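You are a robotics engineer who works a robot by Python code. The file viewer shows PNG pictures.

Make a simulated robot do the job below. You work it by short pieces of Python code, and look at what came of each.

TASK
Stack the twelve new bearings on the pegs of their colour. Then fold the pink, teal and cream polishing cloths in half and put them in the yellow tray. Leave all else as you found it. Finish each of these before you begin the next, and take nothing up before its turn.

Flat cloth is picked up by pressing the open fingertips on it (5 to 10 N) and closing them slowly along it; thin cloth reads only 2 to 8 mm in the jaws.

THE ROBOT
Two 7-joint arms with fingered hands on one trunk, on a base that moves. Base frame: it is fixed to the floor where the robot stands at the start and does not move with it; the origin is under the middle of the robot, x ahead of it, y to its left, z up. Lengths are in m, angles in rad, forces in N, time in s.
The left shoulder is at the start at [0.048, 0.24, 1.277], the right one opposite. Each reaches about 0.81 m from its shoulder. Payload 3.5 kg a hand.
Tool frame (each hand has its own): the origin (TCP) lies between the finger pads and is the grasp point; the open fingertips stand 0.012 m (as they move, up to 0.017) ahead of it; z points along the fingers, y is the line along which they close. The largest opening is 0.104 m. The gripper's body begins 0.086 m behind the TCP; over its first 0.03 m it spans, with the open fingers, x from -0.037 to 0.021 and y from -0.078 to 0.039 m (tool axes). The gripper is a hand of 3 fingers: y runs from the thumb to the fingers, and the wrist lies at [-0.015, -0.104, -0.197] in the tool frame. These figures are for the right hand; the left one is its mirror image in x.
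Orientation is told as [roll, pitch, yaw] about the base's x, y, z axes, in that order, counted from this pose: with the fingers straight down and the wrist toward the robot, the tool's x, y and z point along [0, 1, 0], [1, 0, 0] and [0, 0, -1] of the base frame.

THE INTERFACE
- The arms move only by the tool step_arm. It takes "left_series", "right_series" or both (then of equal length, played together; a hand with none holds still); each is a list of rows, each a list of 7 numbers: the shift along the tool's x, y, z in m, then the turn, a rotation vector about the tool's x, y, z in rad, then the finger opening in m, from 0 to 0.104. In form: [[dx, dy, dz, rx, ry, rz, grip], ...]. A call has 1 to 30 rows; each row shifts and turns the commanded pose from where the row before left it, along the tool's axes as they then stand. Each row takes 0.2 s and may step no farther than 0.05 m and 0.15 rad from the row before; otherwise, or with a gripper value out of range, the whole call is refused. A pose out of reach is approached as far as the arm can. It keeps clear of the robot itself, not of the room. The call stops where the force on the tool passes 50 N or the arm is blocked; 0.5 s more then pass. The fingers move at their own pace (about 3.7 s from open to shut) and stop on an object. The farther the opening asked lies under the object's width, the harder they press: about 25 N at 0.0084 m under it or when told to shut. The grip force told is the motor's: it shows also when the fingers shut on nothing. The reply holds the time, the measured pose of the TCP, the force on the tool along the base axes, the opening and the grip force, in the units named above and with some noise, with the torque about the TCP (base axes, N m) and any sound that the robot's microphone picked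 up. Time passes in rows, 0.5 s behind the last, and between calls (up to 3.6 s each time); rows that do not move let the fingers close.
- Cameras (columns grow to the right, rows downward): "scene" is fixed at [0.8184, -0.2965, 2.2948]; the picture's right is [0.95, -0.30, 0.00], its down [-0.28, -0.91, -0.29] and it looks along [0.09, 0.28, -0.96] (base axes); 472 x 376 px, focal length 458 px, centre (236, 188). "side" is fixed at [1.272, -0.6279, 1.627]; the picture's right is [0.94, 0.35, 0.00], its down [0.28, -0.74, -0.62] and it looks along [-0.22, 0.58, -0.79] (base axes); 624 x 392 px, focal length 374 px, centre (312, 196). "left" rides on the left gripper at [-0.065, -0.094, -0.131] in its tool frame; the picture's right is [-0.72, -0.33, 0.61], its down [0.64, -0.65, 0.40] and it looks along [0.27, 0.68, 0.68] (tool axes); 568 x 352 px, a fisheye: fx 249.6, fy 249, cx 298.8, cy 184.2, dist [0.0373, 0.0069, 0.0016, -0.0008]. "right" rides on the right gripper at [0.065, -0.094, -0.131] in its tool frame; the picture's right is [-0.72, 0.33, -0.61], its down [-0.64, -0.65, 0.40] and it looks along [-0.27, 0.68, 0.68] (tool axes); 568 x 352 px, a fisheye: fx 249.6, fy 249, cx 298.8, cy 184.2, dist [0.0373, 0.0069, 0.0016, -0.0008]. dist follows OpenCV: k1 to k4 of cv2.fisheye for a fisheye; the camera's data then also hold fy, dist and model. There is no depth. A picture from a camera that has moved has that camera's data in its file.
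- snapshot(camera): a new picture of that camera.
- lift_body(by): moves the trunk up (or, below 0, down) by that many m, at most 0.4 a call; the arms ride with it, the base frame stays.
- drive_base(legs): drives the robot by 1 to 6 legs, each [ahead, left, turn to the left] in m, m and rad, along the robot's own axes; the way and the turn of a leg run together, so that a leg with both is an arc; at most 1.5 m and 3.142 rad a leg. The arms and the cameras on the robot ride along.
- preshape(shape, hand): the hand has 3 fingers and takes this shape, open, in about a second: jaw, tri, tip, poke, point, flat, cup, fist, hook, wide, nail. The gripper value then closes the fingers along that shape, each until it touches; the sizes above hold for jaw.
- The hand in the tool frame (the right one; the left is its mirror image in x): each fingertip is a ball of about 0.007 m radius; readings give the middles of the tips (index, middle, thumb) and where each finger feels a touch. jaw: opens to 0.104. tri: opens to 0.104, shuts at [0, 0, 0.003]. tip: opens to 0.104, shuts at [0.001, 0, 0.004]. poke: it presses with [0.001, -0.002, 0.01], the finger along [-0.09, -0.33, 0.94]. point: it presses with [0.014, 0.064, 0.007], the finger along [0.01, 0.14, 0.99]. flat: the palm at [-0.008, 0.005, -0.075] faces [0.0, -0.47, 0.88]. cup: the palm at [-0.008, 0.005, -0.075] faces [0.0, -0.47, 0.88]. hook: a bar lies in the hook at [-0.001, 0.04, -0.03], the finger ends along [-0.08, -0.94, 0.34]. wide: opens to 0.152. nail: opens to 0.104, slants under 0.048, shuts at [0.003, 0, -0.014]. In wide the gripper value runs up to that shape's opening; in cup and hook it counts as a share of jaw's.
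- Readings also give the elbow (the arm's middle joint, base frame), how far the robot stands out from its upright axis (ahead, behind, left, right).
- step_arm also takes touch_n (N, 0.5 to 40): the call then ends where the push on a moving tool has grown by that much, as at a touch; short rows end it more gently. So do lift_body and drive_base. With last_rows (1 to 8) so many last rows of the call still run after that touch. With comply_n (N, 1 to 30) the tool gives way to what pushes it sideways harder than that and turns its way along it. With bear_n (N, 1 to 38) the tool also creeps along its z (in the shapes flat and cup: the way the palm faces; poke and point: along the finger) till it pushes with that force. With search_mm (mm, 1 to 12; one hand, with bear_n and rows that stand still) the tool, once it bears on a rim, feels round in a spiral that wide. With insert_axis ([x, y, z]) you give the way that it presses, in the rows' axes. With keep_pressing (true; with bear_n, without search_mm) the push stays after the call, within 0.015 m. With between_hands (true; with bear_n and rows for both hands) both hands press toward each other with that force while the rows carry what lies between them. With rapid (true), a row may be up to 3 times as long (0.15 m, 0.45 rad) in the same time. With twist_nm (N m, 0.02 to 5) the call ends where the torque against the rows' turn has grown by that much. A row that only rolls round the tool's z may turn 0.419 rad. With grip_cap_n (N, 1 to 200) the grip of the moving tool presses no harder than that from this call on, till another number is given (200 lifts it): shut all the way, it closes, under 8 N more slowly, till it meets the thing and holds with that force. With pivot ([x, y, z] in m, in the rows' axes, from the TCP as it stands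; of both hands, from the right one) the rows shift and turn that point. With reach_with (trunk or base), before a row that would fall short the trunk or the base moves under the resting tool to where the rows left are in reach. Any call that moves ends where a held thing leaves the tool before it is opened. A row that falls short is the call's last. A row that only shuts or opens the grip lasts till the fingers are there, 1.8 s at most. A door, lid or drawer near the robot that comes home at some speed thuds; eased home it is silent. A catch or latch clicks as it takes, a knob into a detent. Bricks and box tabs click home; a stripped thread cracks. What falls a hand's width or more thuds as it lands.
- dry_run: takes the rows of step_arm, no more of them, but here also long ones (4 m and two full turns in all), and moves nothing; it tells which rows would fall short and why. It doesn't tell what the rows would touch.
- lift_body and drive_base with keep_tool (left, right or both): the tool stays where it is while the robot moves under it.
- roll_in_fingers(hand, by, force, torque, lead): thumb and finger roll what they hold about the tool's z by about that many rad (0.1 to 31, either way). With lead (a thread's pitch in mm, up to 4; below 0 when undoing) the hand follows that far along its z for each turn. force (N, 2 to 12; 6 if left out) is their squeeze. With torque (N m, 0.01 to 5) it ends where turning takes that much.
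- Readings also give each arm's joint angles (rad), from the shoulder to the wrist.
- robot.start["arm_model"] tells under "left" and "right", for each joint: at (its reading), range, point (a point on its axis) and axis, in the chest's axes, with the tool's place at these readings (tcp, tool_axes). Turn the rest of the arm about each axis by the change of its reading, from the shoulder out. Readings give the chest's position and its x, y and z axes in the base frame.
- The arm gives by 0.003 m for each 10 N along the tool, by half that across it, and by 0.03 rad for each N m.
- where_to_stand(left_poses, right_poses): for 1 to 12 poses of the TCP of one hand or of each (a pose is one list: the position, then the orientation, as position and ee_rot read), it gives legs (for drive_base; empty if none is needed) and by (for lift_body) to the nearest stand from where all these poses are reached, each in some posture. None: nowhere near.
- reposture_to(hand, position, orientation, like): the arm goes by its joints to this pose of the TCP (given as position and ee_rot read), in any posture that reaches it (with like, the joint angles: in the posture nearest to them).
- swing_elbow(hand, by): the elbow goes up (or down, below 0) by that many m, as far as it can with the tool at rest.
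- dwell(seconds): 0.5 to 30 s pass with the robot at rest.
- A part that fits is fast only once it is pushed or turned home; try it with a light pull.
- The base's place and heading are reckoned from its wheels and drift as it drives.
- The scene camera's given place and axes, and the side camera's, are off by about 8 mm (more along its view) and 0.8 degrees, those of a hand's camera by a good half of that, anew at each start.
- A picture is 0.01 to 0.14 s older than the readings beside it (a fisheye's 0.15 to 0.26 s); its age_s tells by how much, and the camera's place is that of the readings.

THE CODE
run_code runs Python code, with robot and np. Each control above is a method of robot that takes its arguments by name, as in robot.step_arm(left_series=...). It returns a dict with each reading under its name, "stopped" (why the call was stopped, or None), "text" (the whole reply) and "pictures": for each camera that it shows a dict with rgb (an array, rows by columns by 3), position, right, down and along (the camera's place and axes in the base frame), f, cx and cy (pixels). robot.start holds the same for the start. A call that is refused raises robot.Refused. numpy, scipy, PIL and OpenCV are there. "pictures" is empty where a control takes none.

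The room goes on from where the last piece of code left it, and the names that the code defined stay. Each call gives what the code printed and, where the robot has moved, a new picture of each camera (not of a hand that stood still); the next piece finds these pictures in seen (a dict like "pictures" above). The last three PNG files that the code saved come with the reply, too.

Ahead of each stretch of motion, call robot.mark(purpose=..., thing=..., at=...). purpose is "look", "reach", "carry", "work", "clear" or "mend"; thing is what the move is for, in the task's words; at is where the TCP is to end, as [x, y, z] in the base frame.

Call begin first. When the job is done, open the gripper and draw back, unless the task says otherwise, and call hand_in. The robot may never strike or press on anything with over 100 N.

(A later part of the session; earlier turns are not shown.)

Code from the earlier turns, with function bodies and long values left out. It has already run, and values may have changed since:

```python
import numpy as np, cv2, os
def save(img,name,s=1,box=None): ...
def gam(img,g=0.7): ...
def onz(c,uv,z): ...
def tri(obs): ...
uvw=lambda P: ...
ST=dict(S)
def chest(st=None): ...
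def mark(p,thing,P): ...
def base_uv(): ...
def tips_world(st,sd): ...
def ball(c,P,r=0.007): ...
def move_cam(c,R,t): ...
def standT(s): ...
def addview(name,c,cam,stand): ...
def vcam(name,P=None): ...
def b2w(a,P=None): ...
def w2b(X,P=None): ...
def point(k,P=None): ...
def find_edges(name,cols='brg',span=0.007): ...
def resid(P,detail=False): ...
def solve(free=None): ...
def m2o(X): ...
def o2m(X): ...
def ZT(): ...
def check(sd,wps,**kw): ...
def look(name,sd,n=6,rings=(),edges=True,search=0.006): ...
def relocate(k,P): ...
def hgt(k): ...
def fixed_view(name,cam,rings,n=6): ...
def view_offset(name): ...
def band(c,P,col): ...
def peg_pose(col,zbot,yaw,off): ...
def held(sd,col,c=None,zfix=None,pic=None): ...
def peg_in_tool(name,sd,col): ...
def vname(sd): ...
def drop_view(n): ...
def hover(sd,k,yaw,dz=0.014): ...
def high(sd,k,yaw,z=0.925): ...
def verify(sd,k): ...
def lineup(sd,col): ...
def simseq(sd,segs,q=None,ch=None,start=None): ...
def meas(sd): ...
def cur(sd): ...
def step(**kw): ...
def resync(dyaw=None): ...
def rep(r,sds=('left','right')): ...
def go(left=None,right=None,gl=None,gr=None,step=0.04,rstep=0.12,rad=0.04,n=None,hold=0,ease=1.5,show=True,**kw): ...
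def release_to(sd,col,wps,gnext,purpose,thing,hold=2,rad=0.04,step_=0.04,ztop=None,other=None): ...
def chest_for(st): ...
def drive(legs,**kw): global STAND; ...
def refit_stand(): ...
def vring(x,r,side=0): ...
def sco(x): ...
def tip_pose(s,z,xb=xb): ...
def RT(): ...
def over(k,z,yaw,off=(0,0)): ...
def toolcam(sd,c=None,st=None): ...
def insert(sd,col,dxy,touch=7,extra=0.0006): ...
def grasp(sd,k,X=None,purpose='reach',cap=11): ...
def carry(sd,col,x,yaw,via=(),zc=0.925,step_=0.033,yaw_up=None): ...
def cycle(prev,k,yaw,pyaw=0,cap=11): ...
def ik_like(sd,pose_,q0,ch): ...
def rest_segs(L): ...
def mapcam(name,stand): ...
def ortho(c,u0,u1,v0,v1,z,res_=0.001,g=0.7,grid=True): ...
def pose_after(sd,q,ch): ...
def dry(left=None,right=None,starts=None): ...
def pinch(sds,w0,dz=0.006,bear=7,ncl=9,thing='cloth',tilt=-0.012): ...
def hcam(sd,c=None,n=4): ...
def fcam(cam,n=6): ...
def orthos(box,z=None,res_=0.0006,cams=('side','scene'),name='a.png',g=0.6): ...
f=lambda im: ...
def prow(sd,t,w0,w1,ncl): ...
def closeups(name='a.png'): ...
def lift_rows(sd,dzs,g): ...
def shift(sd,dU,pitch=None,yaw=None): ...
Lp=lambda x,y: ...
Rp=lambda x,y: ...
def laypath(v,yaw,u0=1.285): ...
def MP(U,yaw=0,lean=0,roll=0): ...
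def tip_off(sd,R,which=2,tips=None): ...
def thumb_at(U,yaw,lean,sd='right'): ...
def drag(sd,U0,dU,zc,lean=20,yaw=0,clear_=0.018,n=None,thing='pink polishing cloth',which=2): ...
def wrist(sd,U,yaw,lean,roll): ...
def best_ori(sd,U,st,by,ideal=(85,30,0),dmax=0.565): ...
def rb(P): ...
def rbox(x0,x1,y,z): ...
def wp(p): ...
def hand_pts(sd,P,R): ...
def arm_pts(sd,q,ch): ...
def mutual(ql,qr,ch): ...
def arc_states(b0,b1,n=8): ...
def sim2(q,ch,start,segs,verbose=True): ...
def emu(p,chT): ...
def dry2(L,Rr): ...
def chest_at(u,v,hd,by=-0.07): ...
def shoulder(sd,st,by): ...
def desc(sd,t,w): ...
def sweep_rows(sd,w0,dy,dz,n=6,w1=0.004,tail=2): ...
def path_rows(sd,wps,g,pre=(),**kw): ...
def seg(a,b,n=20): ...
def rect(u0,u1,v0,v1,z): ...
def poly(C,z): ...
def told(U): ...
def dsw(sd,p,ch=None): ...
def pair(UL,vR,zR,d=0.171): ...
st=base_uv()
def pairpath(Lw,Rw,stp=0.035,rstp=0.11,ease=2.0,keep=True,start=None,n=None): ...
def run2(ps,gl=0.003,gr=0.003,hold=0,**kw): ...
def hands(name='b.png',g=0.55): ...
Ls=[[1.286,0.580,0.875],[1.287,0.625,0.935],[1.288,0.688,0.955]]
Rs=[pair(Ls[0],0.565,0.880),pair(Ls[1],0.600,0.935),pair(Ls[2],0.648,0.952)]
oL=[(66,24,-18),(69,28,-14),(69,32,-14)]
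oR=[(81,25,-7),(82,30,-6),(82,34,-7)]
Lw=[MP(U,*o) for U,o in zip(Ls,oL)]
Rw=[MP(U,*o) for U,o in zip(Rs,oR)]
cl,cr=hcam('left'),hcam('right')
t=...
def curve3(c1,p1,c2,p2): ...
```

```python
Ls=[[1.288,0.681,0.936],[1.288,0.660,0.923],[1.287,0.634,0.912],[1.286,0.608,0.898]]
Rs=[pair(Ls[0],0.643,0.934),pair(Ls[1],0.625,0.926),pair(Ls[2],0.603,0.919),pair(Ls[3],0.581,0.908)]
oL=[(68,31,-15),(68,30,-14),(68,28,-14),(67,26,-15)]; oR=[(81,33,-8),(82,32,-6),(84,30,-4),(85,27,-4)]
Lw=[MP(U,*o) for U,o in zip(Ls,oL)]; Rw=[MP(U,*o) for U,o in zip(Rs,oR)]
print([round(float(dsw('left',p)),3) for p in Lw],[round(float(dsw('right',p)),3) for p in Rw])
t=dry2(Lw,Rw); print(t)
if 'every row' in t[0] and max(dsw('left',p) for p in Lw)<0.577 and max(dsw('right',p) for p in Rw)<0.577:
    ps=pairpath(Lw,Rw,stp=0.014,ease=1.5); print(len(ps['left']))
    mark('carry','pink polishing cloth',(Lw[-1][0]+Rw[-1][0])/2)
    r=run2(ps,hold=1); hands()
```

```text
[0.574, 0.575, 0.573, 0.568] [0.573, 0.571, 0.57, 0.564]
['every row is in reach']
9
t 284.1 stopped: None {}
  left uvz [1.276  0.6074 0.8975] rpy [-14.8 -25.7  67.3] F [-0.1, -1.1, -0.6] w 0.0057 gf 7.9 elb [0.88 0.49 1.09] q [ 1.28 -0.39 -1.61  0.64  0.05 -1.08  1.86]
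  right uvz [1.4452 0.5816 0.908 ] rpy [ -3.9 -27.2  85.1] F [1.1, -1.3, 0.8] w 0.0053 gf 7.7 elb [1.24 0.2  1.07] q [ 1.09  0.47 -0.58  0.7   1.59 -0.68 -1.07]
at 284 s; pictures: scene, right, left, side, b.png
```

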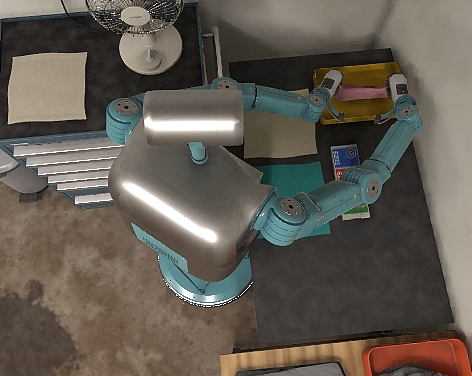

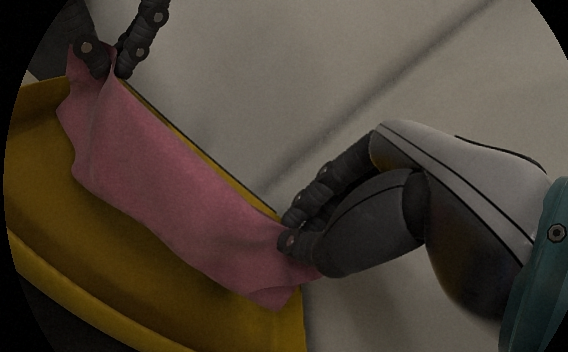

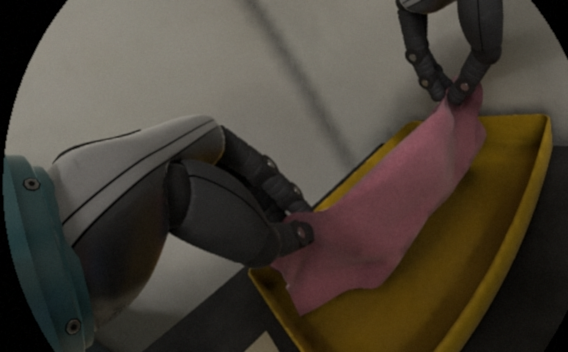

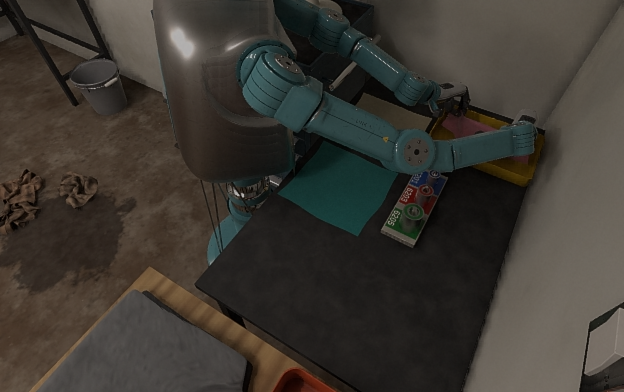

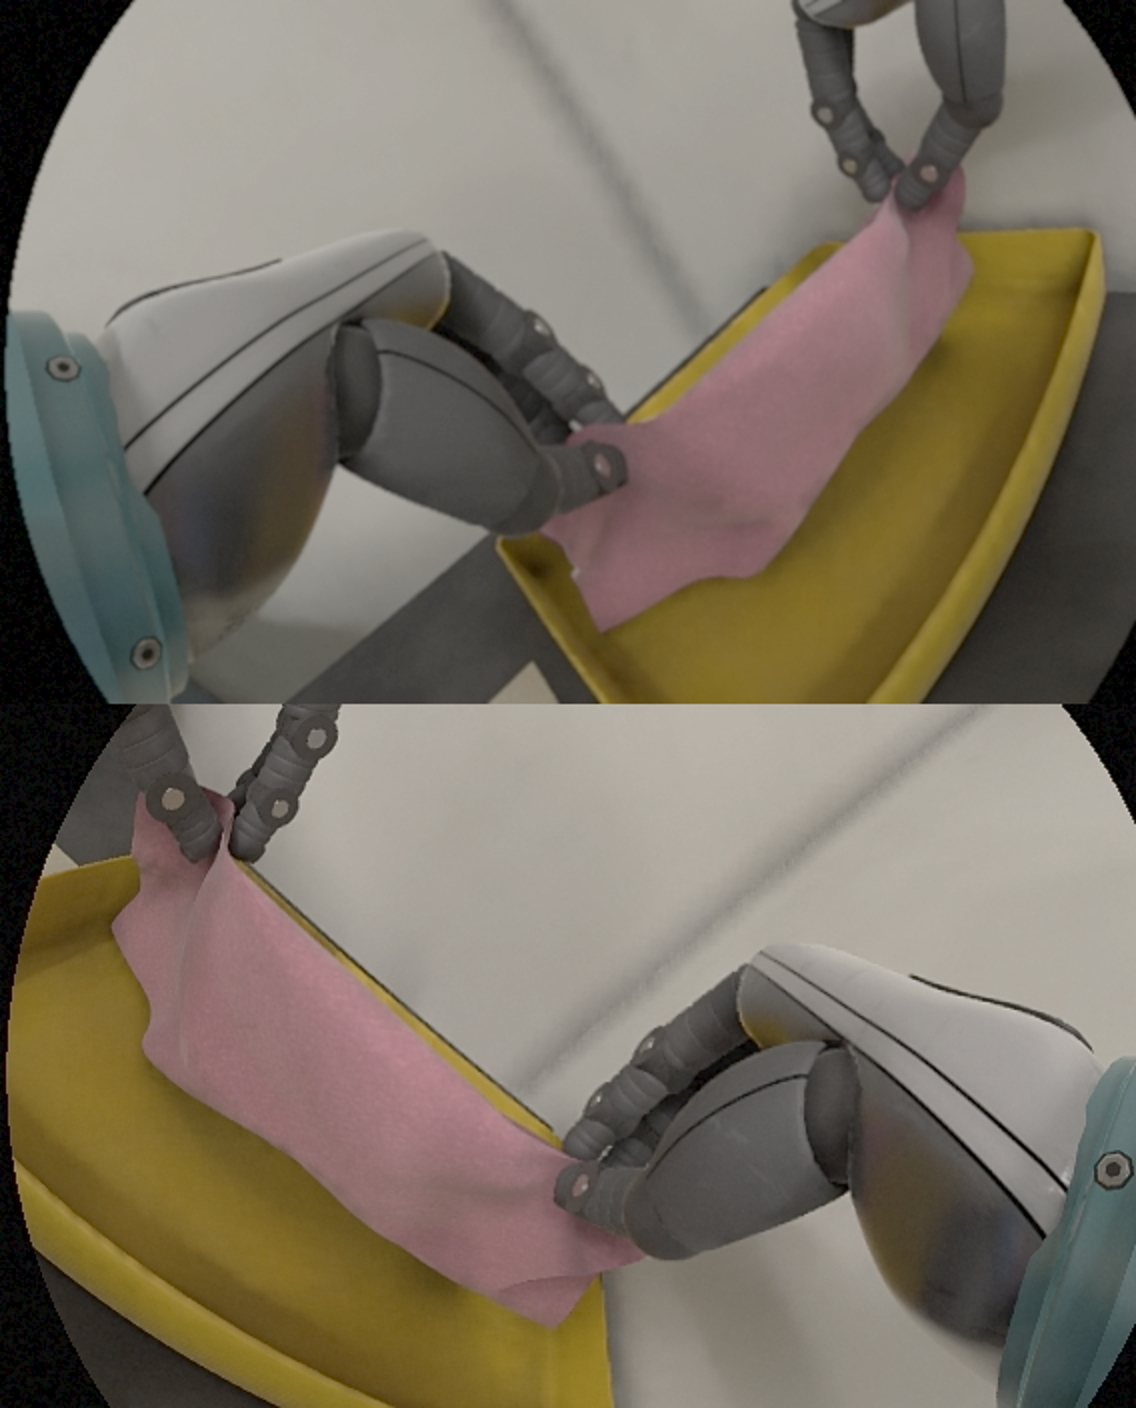

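```python
cl,cr=hcam('left',n=10),hcam('right',n=10)
for nm,a,b in [('A',(602,631),(112,228)),('bulge',(752,577),(145,350)),('D',(972,272),(554,623)),('Cbend',(945,325),(497,593))]:
    t=tri([(cl,np.array(a)/2),(cr,np.array(b)/2)]); print(nm,np.round(uvw(t[0]),3),np.round(t[1],4))
save(gam(cl['rgb'],0.45),'a.png',s=4,box=(250,60,530,340))
save(gam(cr['rgb'],0.45),'b.png',s=4,box=(30,30,340,330))
orthos((1.2,1.56,0.48,0.75),z=0.808,res_=0.0005,cams=('side','scene'),name='c.png')
```

```text
A [1.244 0.633 0.811] [0.0015 0.0015]
bulge [1.304 0.595 0.81 ] [0.0012 0.0012]
D [1.518 0.585 0.824] [0.0008 0.0008]
Cbend [1.499 0.604 0.8  ] [0.0014 0.0014]
at 284 s; pictures: a.png, b.png, c.png
```

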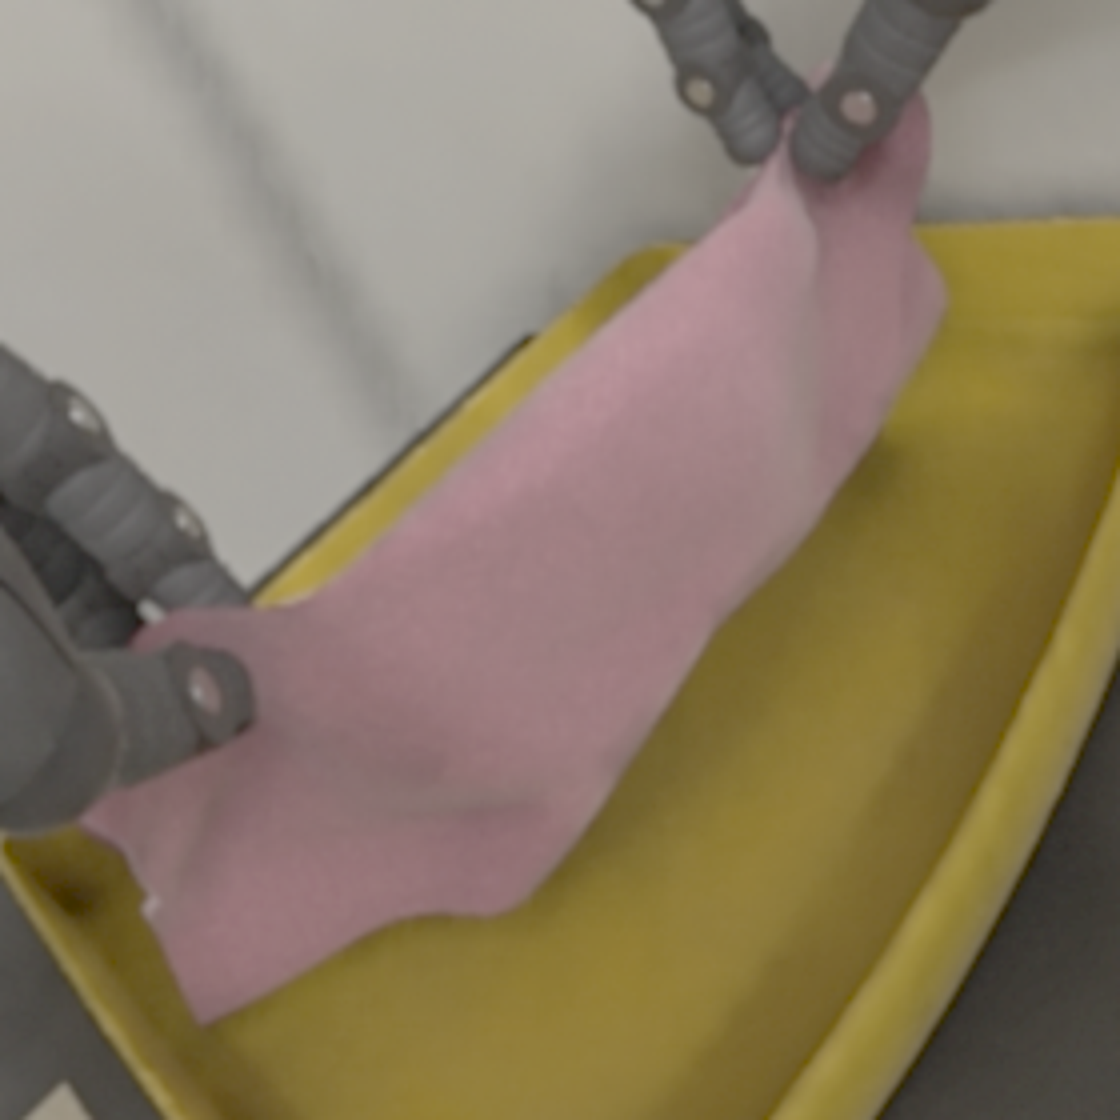

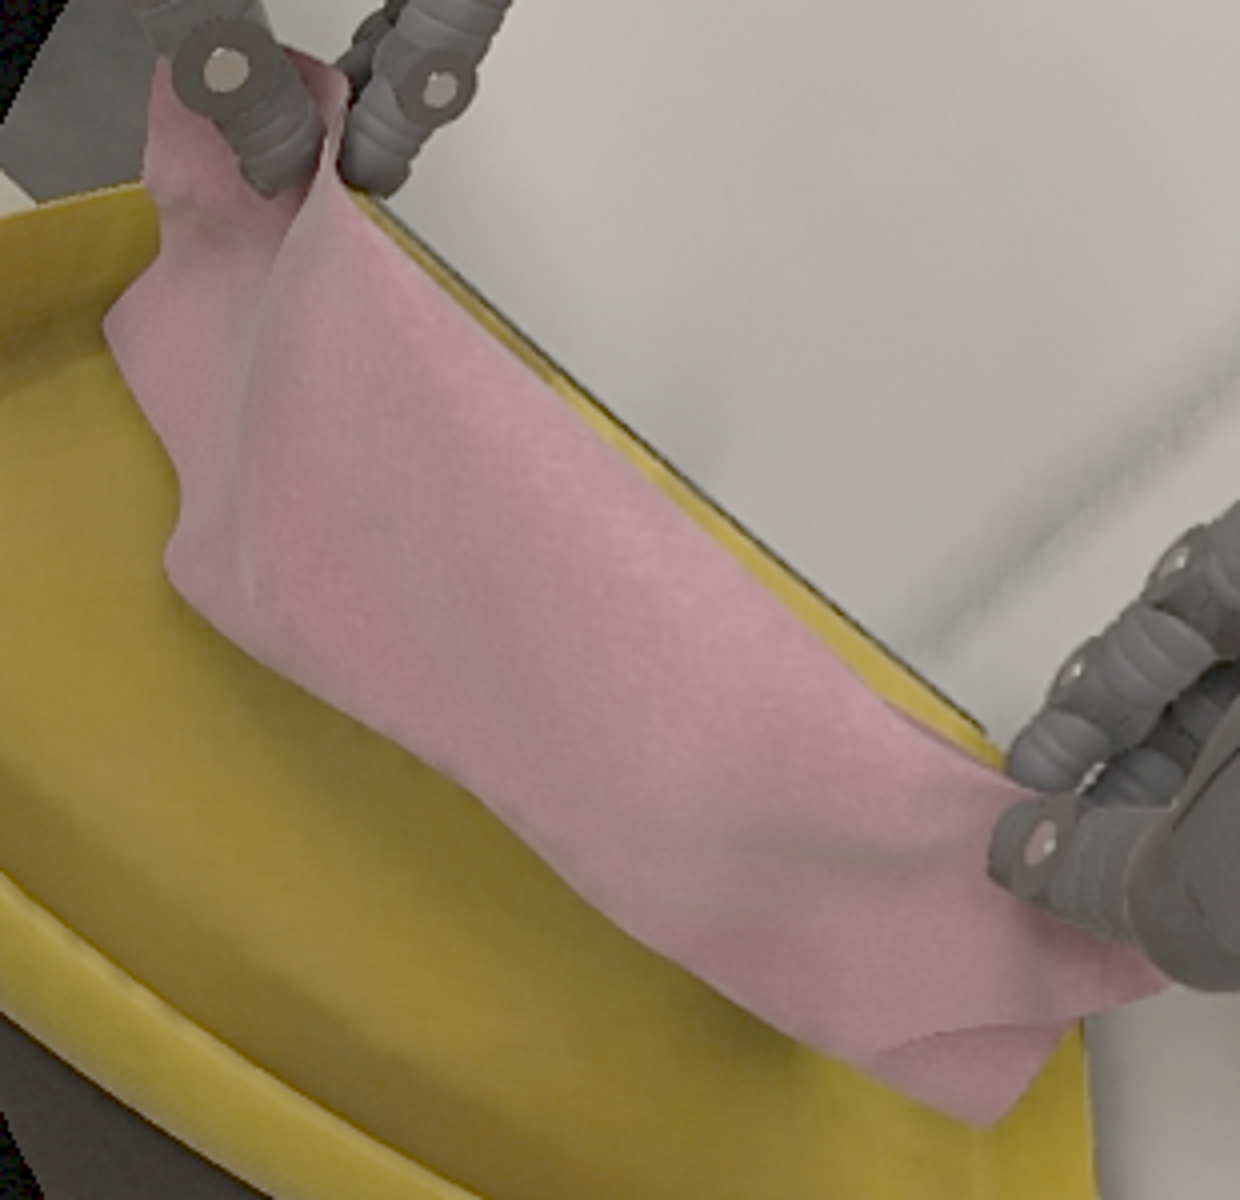

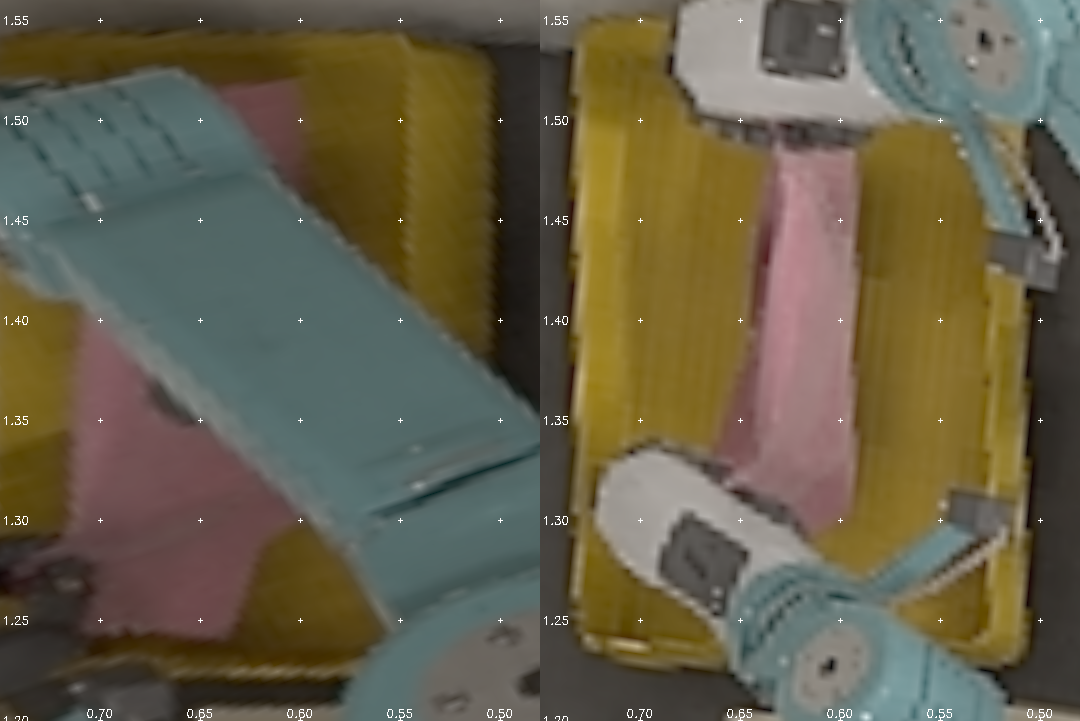

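```python
Ls=[[1.286,0.587,0.8915],[1.286,0.565,0.883],[1.286,0.549,0.868],[1.286,0.549,0.852]]
Rs=[pair(Ls[0],0.565,0.900),pair(Ls[1],0.550,0.889),pair(Ls[2],0.540,0.874),pair(Ls[3],0.542,0.857)]
oL=[(67,25,-16),(66,24,-17),(66,22,-19),(65,21,-20)]; oR=[(86,26,-3),(87,25,-2),(87,24,-2),(86,22,-3)]
Lw=[MP(U,*o) for U,o in zip(Ls,oL)]; Rw=[MP(U,*o) for U,o in zip(Rs,oR)]
print([round(float(dsw('left',p)),3) for p in Lw],[round(float(dsw('right',p)),3) for p in Rw])
q0={sd:np.array(ST[sd+'_joint angles']) for sd in('left','right')}; a0={sd:cur(sd) for sd in q0}
sim2(q0,chest(),a0,[{'left':Lw,'right':Rw}])
t=dry2(Lw,Rw); print(t)
if 'every row' in t[0] and max(dsw('left',p) for p in Lw)<0.577 and max(dsw('right',p) for p in Rw)<0.577:
    ps=pairpath(Lw,Rw,stp=0.013,ease=1.5); print(len(ps['left']))
    mark('carry','pink polishing cloth',(Lw[-1][0]+Rw[-1][0])/2)
    r=run2(ps,hold=1); hands()
    orthos((1.2,1.56,0.48,0.75),z=0.808,res_=0.0005,cams=('side','scene'),name='c.png')
```

```text
[0.566, 0.563, 0.563, 0.565] [0.564, 0.566, 0.566, 0.569]
  l [1.277 0.549 0.852] err 0.0001 dq 0.05 {'cab': 0.031, 'fan': 0.146, 'wall': 0.241} elb [0.87 0.48 1.07] [ 1.18 -0.4  -1.64  0.69  0.01 -1.02  1.97]
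  r [1.447 0.542 0.857] err 0.0001 dq 0.07  elb [1.23 0.19 1.06] [ 1.04  0.49 -0.57  0.64  1.63 -0.74 -1.17]
   n 4 mutual 0.074
['every row is in reach']
8
t 286.3 stopped: None {}
  left uvz [1.2772 0.5487 0.8519] rpy [-19.9 -20.9  65.1] F [-0.3, -0.5, -0.8] w 0.0057 gf 8.5 elb [0.87 0.48 1.07] q [ 1.17 -0.4  -1.61  0.68 -0.01 -1.02  1.95]
  right uvz [1.4478 0.5428 0.8569] rpy [ -2.9 -22.   86.2] F [0.5, -1.0, 0.7] w 0.0053 gf 7.3 elb [1.23 0.19 1.06] q [ 1.05  0.48 -0.55  0.62  1.62 -0.75 -1.19]
at 291 s; pictures: scene, right, left, side, b.png, c.png
```

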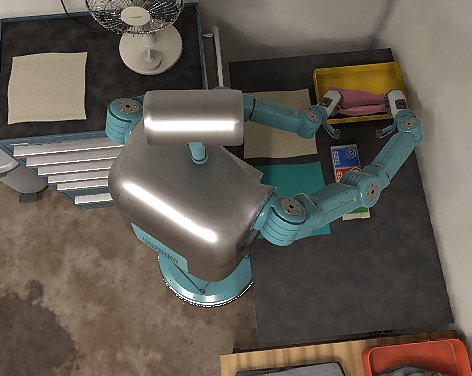

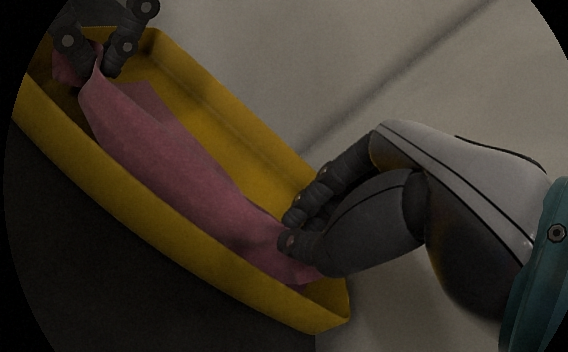

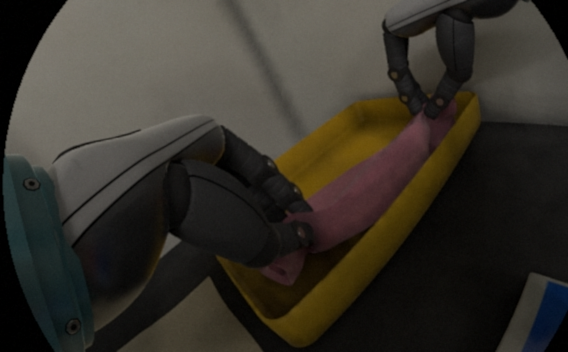

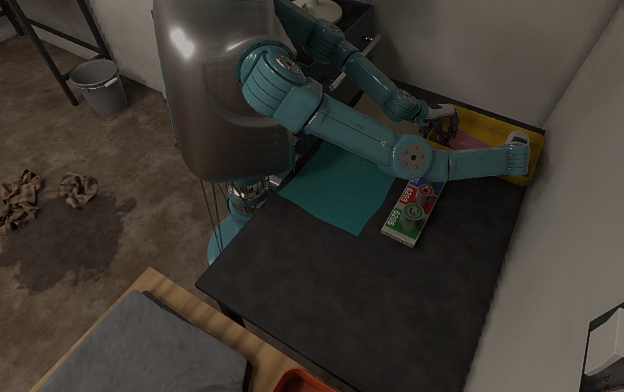

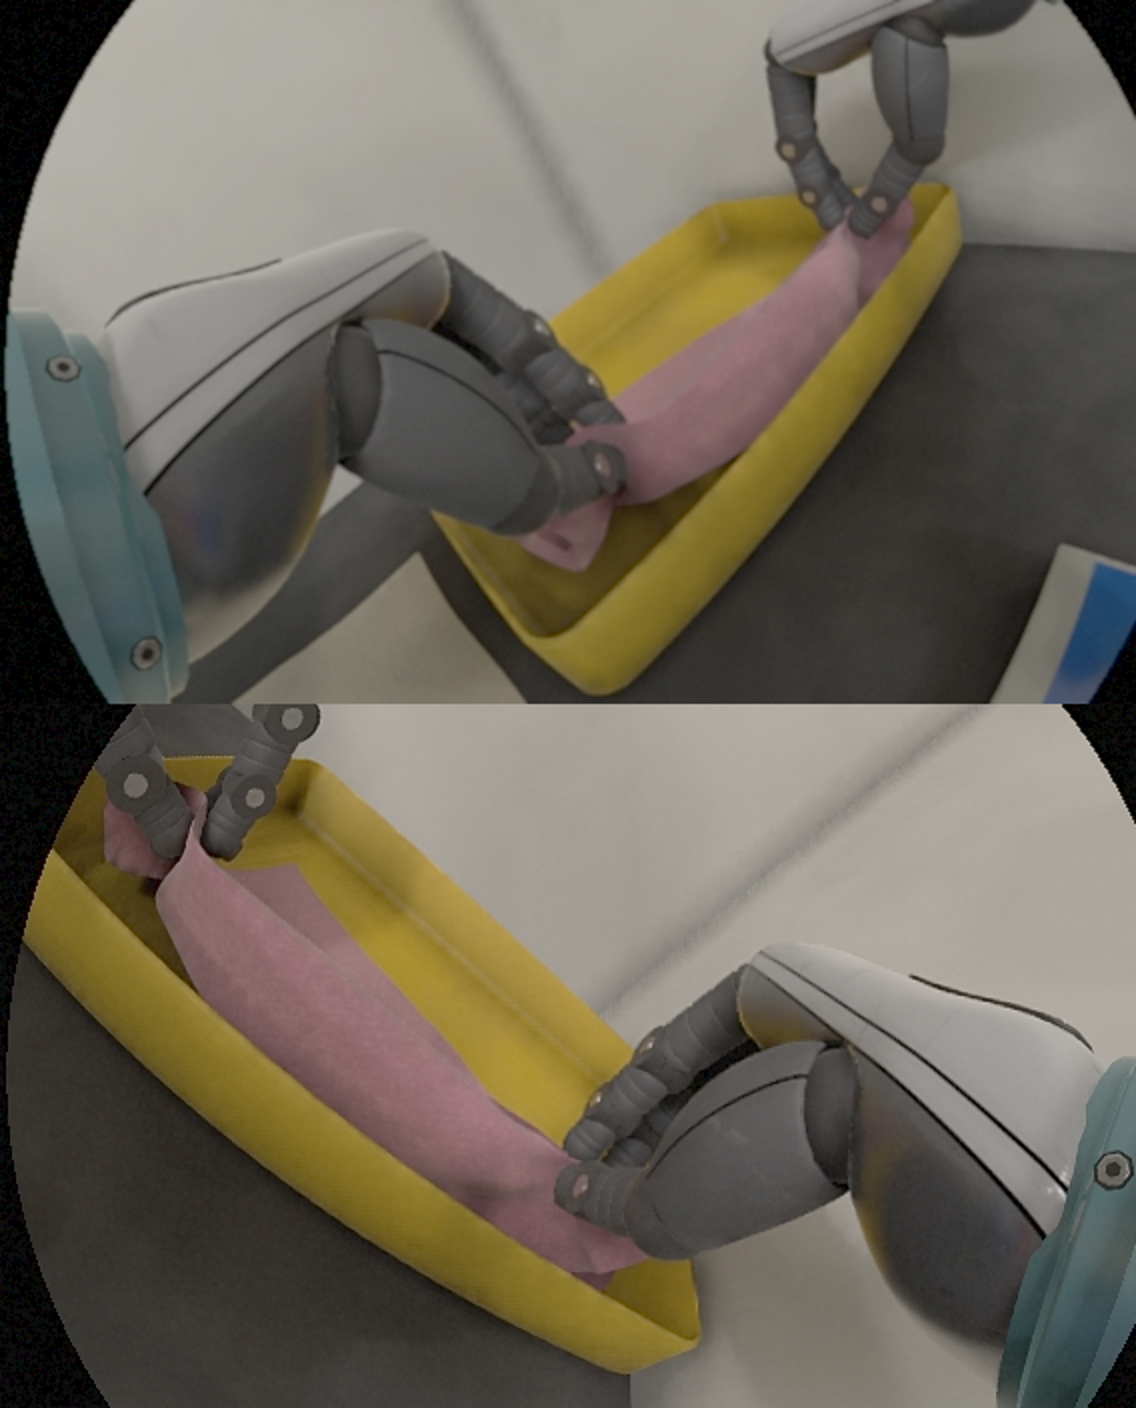

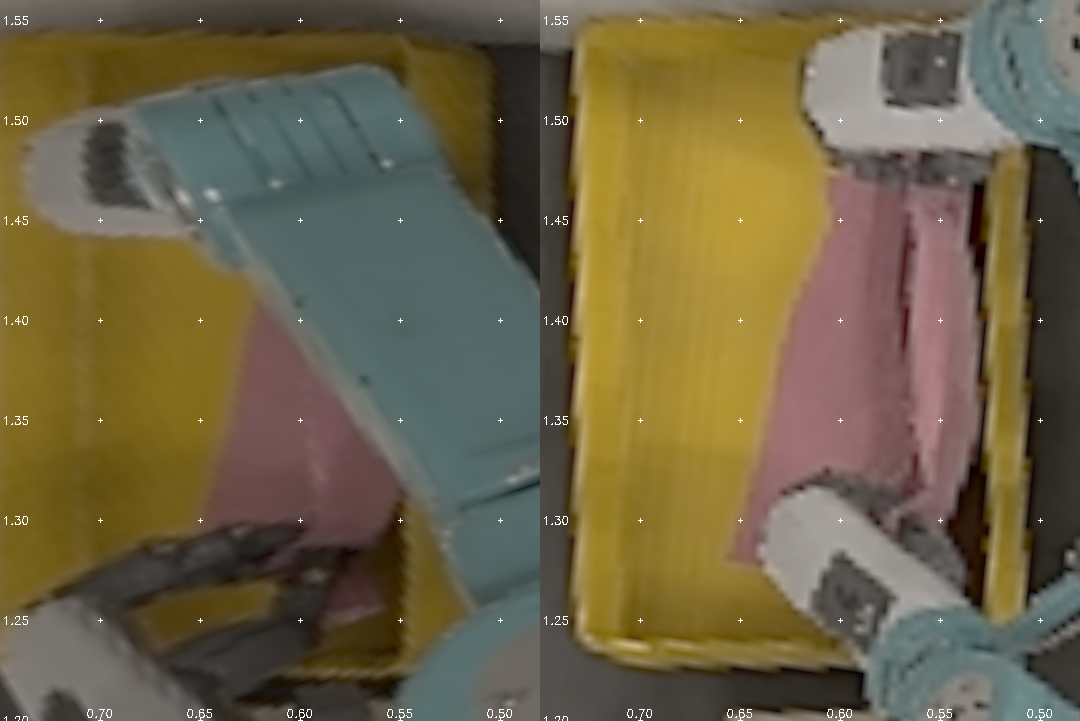

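```python
Ls=[[1.285,0.595,0.855],[1.284,0.648,0.858]]
Rs=[pair(Ls[0],0.582,0.860),pair(Ls[1],0.628,0.863)]
for U,V in zip(Ls,Rs): print(np.round(V,3),best_ori('left',told(U),st,-0.07,ideal=(82,22,0),dmax=0.574),best_ori('right',told(V),st,-0.07,ideal=(88,22,0),dmax=0.574))
oL=[(65,21,-20),(65,23,-22)]; oR=[(82,24,-9),(77,27,-14)]
Lw=[MP(U,*o) for U,o in zip(Ls,oL)]; Rw=[MP(U,*o) for U,o in zip(Rs,oR)]
print([round(float(dsw('left',p)),3) for p in Lw],[round(float(dsw('right',p)),3) for p in Rw])
q0={sd:np.array(ST[sd+'_joint angles']) for sd in('left','right')}; a0={sd:cur(sd) for sd in q0}
sim2(q0,chest(),a0,[{'left':Lw,'right':Rw}])
t=dry2(Lw,Rw); print(t)
if 'every row' in t[0] and max(dsw('left',p) for p in Lw)<0.578 and max(dsw('right',p) for p in Rw)<0.578:
    ps=pairpath(Lw,Rw,stp=0.02,ease=1.5); print(len(ps['left']))
    mark('mend','pink polishing cloth',(Lw[-1][0]+Rw[-1][0])/2)
    r=run2(ps,hold=1); hands()
    orthos((1.2,1.56,0.48,0.75),z=0.808,res_=0.0005,cams=('side','scene'),name='c.png')
```

```text
[1.455 0.582 0.86 ] (array([ 67.,  21., -20.]), 29, 0.574) (array([83., 24., -7.]), 10, 0.574)
[1.454 0.628 0.863] (array([ 65.,  23., -23.]), 34, 0.574) (array([ 77.,  27., -14.]), 22, 0.574)
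[0.569, 0.574] [0.565, 0.573]
  l [1.274 0.648 0.858] err 0.0002 dq 0.08 {'cab': 0.03, 'fan': 0.118, 'wall': 0.241} elb [0.86 0.51 1.08] [ 1.22 -0.3  -1.59  0.55 -0.01 -0.76  1.95]
  r [1.444 0.628 0.863] err 0.0001 dq 0.13  elb [1.21 0.24 1.06] [ 1.1   0.3  -0.72  0.57  1.22 -0.29 -0.75]
   n 5 mutual 0.061
['every row is in reach']
7
t 296.9 stopped: None {}
  left uvz [1.2737 0.648  0.8578] rpy [-22.3 -23.1  65. ] F [0.4, -1.0, -0.7] w 0.0057 gf 8.0 elb [0.86 0.51 1.07] q [ 1.21 -0.29 -1.56  0.56 -0.04 -0.76  1.94]
  right uvz [1.4439 0.6279 0.8633] rpy [-14.1 -27.   77.2] F [0.8, -1.7, 0.9] w 0.0053 gf 7.1 elb [1.2  0.24 1.06] q [ 1.1   0.3  -0.7   0.58  1.2  -0.3  -0.75]
at 297 s; pictures: scene, right, left, side, b.png, c.png
```

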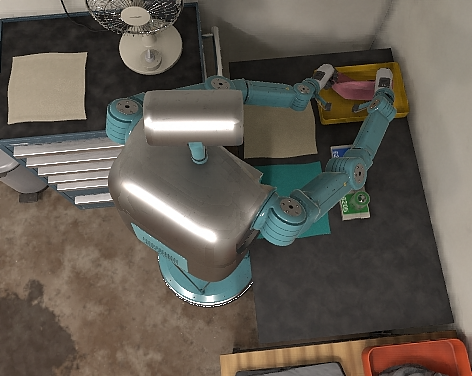

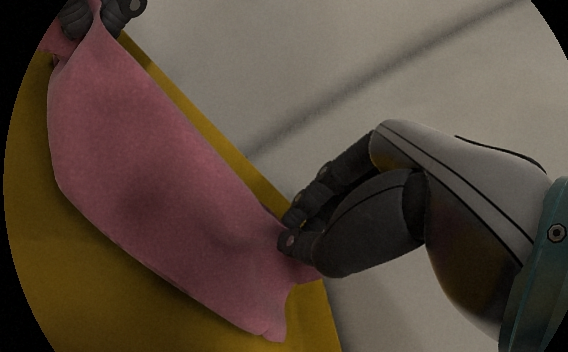

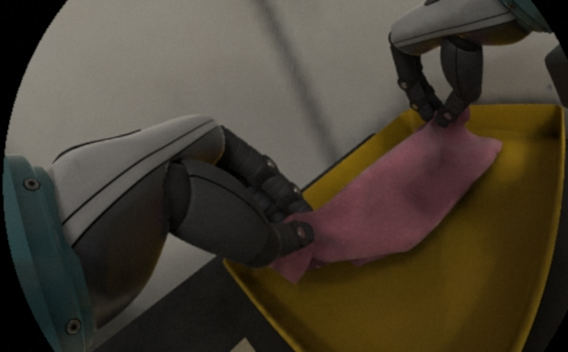

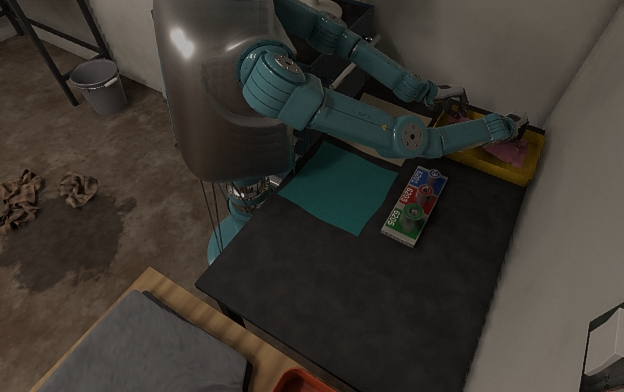

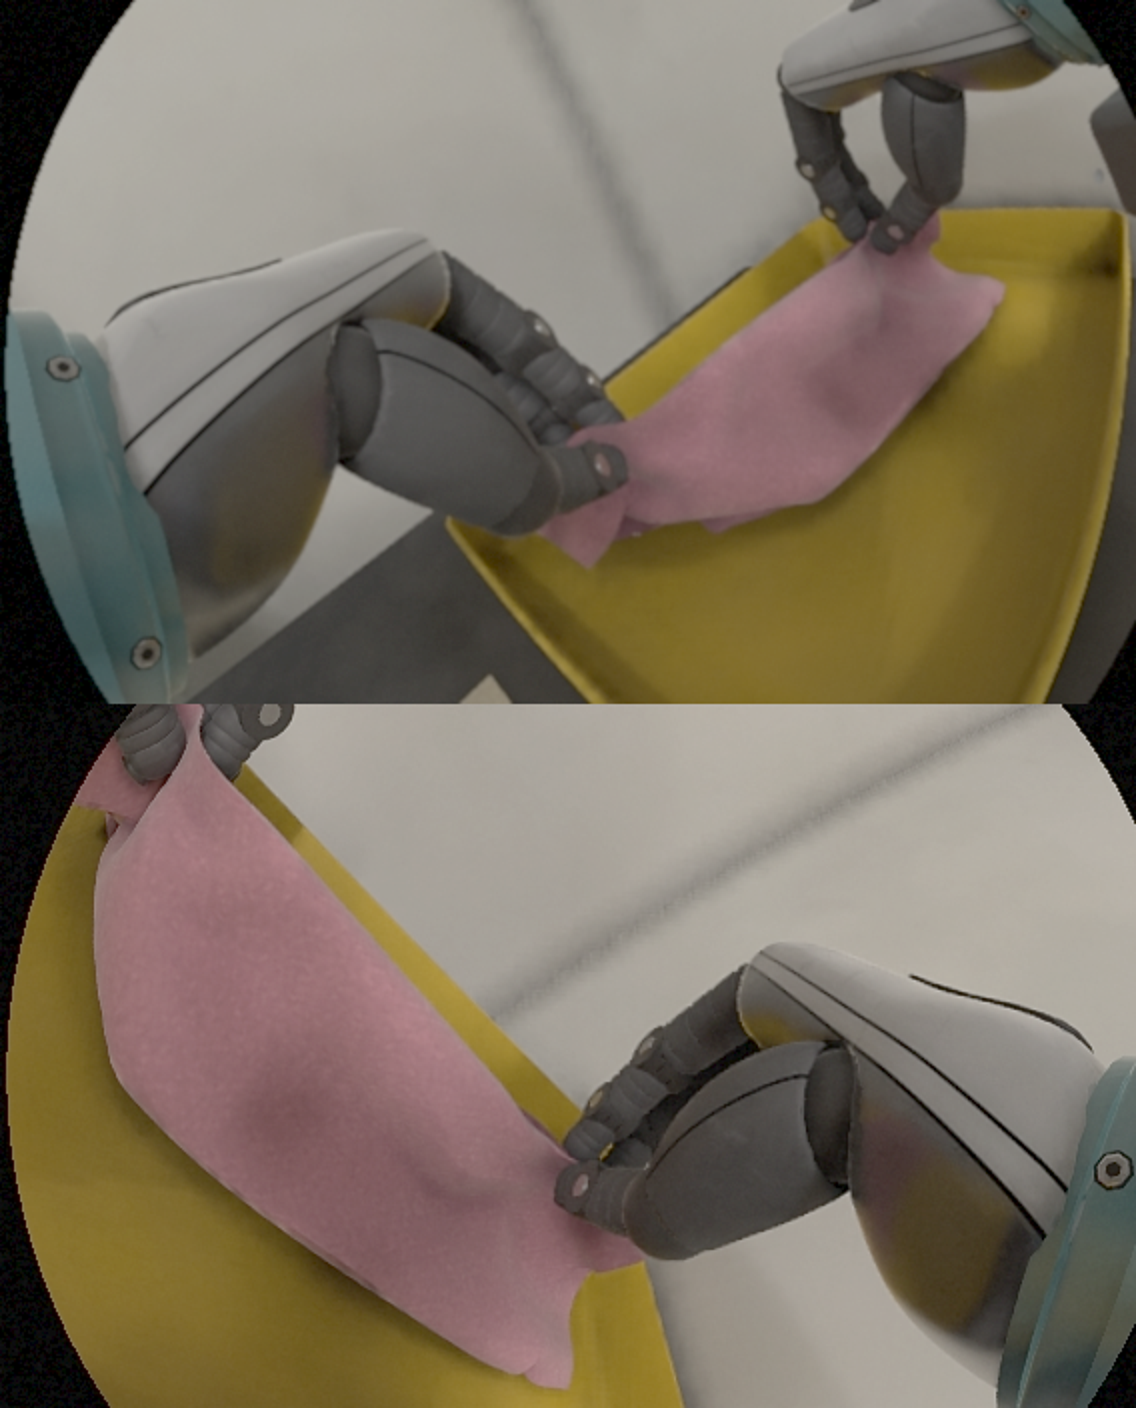

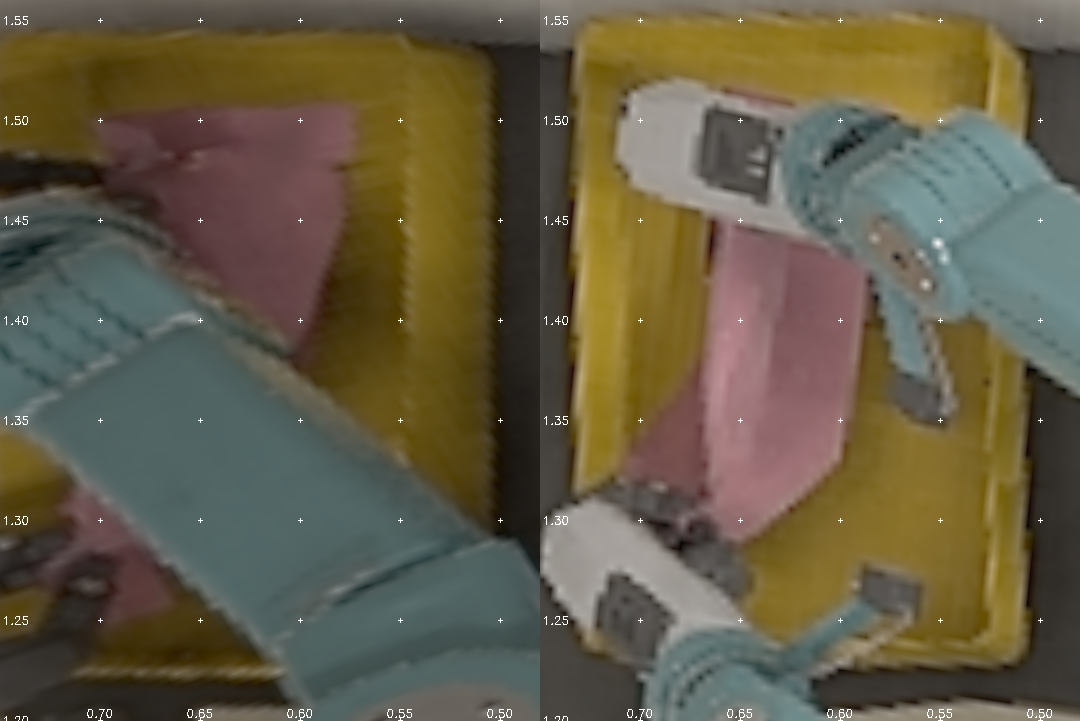

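```python
Ls=[[1.284,0.625,0.915],[1.284,0.56,0.972],[1.284,0.495,0.975],[1.284,0.468,0.94],[1.284,0.495,0.90],[1.284,0.56,0.872],[1.284,0.62,0.855],[1.284,0.665,0.85],[1.284,0.66,0.83],[1.284,0.675,0.828]]
vr=[(0.61,0.918),(0.555,0.972),(0.497,0.975),(0.472,0.94),(0.497,0.902),(0.555,0.876),(0.605,0.862),(0.64,0.86),(0.62,0.832),(0.635,0.83)]
Rs=[pair(U,*a) for U,a in zip(Ls,vr)]
for U,V in zip(Ls,Rs): print(U,np.round(V,3),best_ori('left',told(U),st,-0.07,ideal=(82,15,0),dmax=0.576),best_ori('right',told(V),st,-0.07,ideal=(88,15,0),dmax=0.576))
```

```text
[1.284, 0.625, 0.915] [1.454 0.61  0.918] (array([ 72.,  18., -16.]), 21, 0.576) (array([83., 19., -7.]), 10, 0.576)
[1.284, 0.56, 0.972] [1.455 0.555 0.972] (array([ 75.,  16., -11.]), 15, 0.576) (array([88., 15.,  0.]), 0, 0.567)
[1.284, 0.495, 0.975] [1.455 0.497 0.975] (array([ 75.,  15., -11.]), 14, 0.576) (array([88., 15.,  0.]), 0, 0.537)
[1.284, 0.468, 0.94] [1.455 0.472 0.94 ] (array([ 74.,  14., -13.]), 17, 0.576) (array([88., 15.,  0.]), 0, 0.531)
[1.284, 0.495, 0.9] [1.455 0.497 0.902] (array([ 73.,  14., -14.]), 19, 0.576) (array([88., 15.,  0.]), 0, 0.551)
[1.284, 0.56, 0.872] [1.455 0.555 0.876] (array([ 71.,  15., -17.]), 22, 0.576) (array([86., 16., -2.]), 3, 0.576)
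[1.284, 0.62, 0.855] [1.454 0.605 0.862] (array([ 68.,  17., -22.]), 29, 0.576) (array([ 81.,  20., -11.]), 15, 0.576)
[1.284, 0.665, 0.85] [1.453 0.64  0.86 ] (array([ 64.,  21., -29.]), 39, 0.577) (array([ 76.,  27., -19.]), 29, 0.576)
[1.284, 0.66, 0.83] [1.45  0.62  0.832] (array([ 61.,  21., -34.]), 45, 0.581) (array([ 77.,  24., -18.]), 26, 0.576)
[1.284, 0.675, 0.828] [1.45  0.635 0.83 ] (array([ 62.,  22., -34.]), 45, 0.587) (array([ 73.,  30., -25.]), 37, 0.579)
at 297 s; pictures: none, as the robot has not moved
```

```python
Ls=[[1.284,0.625,0.915],[1.283,0.56,0.972],[1.282,0.497,0.975],[1.281,0.470,0.942],[1.281,0.497,0.90],[1.281,0.56,0.872],[1.280,0.615,0.858],[1.280,0.655,0.852]]
vr=[(0.61,0.918),(0.555,0.972),(0.497,0.975),(0.472,0.942),(0.497,0.902),(0.555,0.876),(0.60,0.864),(0.635,0.860)]
Rs=[pair(U,*a) for U,a in zip(Ls,vr)]
oL=[(69,21,-17),(70,20,-14),(66,18,-14),(64,17,-14),(65,18,-15),(67,19,-18),(66,20,-22),(64,23,-25)]
oR=[(80,24,-9),(82,22,-6),(82,20,-6),(82,20,-6),(82,20,-6),(82,21,-7),(80,23,-11),(76,28,-16)]
Lw=[MP(U,*o) for U,o in zip(Ls,oL)]; Rw=[MP(U,*o) for U,o in zip(Rs,oR)]
print([round(float(dsw('left',p)),3) for p in Lw],[round(float(dsw('right',p)),3) for p in Rw])
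q0={sd:np.array(ST[sd+'_joint angles']) for sd in('left','right')}; a0={sd:cur(sd) for sd in q0}
sim2(q0,chest(),a0,[{'left':[l],'right':[r_]} for l,r_ in zip(Lw,Rw)])
print(dry2(Lw,Rw))
```

```text
[0.565, 0.553, 0.543, 0.545, 0.554, 0.562, 0.565, 0.57] [0.559, 0.526, 0.497, 0.491, 0.513, 0.547, 0.563, 0.572]
  l [1.274 0.625 0.915] err 0.0001 dq 0.13 {'cab': 0.035, 'fan': 0.115, 'wall': 0.245} elb [0.87 0.51 1.1 ] [ 1.31 -0.33 -1.49  0.7   0.12 -1.08  1.78]
  r [1.445 0.61  0.918] err 0.0001 dq 0.10  elb [1.23 0.22 1.07] [ 1.14  0.43 -0.69  0.78  1.21 -0.56 -0.65]
   n 4 mutual 0.051
  l [1.274 0.56  0.972] err 0.0049 dq 0.12 {'cab': 0.065, 'fan': 0.132, 'wall': 0.246} elb [0.89 0.5  1.13] [ 1.38 -0.4  -1.45  0.85  0.18 -1.37  1.73]
  r [1.445 0.555 0.972] err 0.0002 dq 0.13  elb [1.26 0.16 1.08] [ 1.1   0.64 -0.66  1.09  1.26 -0.77 -0.52]
   n 4 mutual 0.052
  l [1.273 0.497 0.975] err 0.0346 dq 0.04 {'cab': 0.09, 'fan': 0.158, 'wall': 0.249} elb [0.89 0.5  1.13] [ 1.4  -0.4  -1.51  0.95  0.26 -1.44  1.77]
  r [1.444 0.497 0.975] err 0.0001 dq 0.08  elb [1.27 0.1  1.08] [ 1.    0.81 -0.63  1.3   1.29 -0.82 -0.45]
   n 4 mutual 0.053
  l [1.272 0.47  0.942] err 0.0571 dq 0.04 {'cab': 0.077, 'fan': 0.154, 'wall': 0.255} elb [0.89 0.5  1.11] [ 1.35 -0.4  -1.57  0.94  0.25 -1.41  1.81]
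  r [1.443 0.472 0.942] err 0.0001 dq 0.07  elb [1.26 0.08 1.07] [ 0.88  0.86 -0.6   1.34  1.34 -0.75 -0.5 ]
   n 3 mutual 0.061
  l [1.272 0.497 0.9  ] err 0.0527 dq 0.07 {'cab': 0.055, 'fan': 0.15, 'wall': 0.258} elb [0.88 0.49 1.09] [ 1.26 -0.4  -1.6   0.84  0.17 -1.29  1.85]
  r [1.443 0.497 0.902] err 0.0002 dq 0.09  elb [1.25 0.11 1.05] [ 0.89  0.75 -0.63  1.19  1.34 -0.69 -0.6 ]
   n 3 mutual 0.067
  l [1.272 0.56  0.872] err 0.0319 dq 0.07 {'cab': 0.045, 'fan': 0.142, 'wall': 0.247} elb [0.87 0.49 1.08] [ 1.23 -0.38 -1.61  0.74  0.11 -1.11  1.9 ]
  r [1.443 0.555 0.876] err 0.0001 dq 0.12  elb [1.24 0.17 1.05] [ 1.    0.54 -0.66  0.9   1.34 -0.61 -0.75]
   n 4 mutual 0.065
  l [1.27  0.615 0.858] err 0.0001 dq 0.12 {'cab': 0.034, 'fan': 0.112, 'wall': 0.247} elb [0.86 0.52 1.08] [ 1.23 -0.28 -1.62  0.7   0.07 -0.9   1.95]
  r [1.441 0.6   0.864] err 0.0001 dq 0.11  elb [1.22 0.22 1.05] [ 1.06  0.4  -0.69  0.72  1.24 -0.46 -0.75]
   n 3 mutual 0.065
  l [1.27  0.655 0.852] err 0.0001 dq 0.12 {'cab': 0.028, 'fan': 0.098, 'wall': 0.238} elb [0.85 0.53 1.07] [ 1.23 -0.23 -1.64  0.61 -0.02 -0.7   2.03]
  r [1.44  0.635 0.86 ] err 0.0001 dq 0.15  elb [1.2  0.25 1.05] [ 1.08  0.27 -0.72  0.59  0.99 -0.24 -0.55]
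   n 3 mutual 0.065
['left hand would fall short: row 3, 4, 5 (row 3: joint 2 at its end (1 is at the shoulder); short by 0.044 m and 0.052 rad; another posture of the arm reaches the last pose; with reach_with the robot looks for a place from which the rows are in reach)']
at 297 s; pictures: scene, side
```

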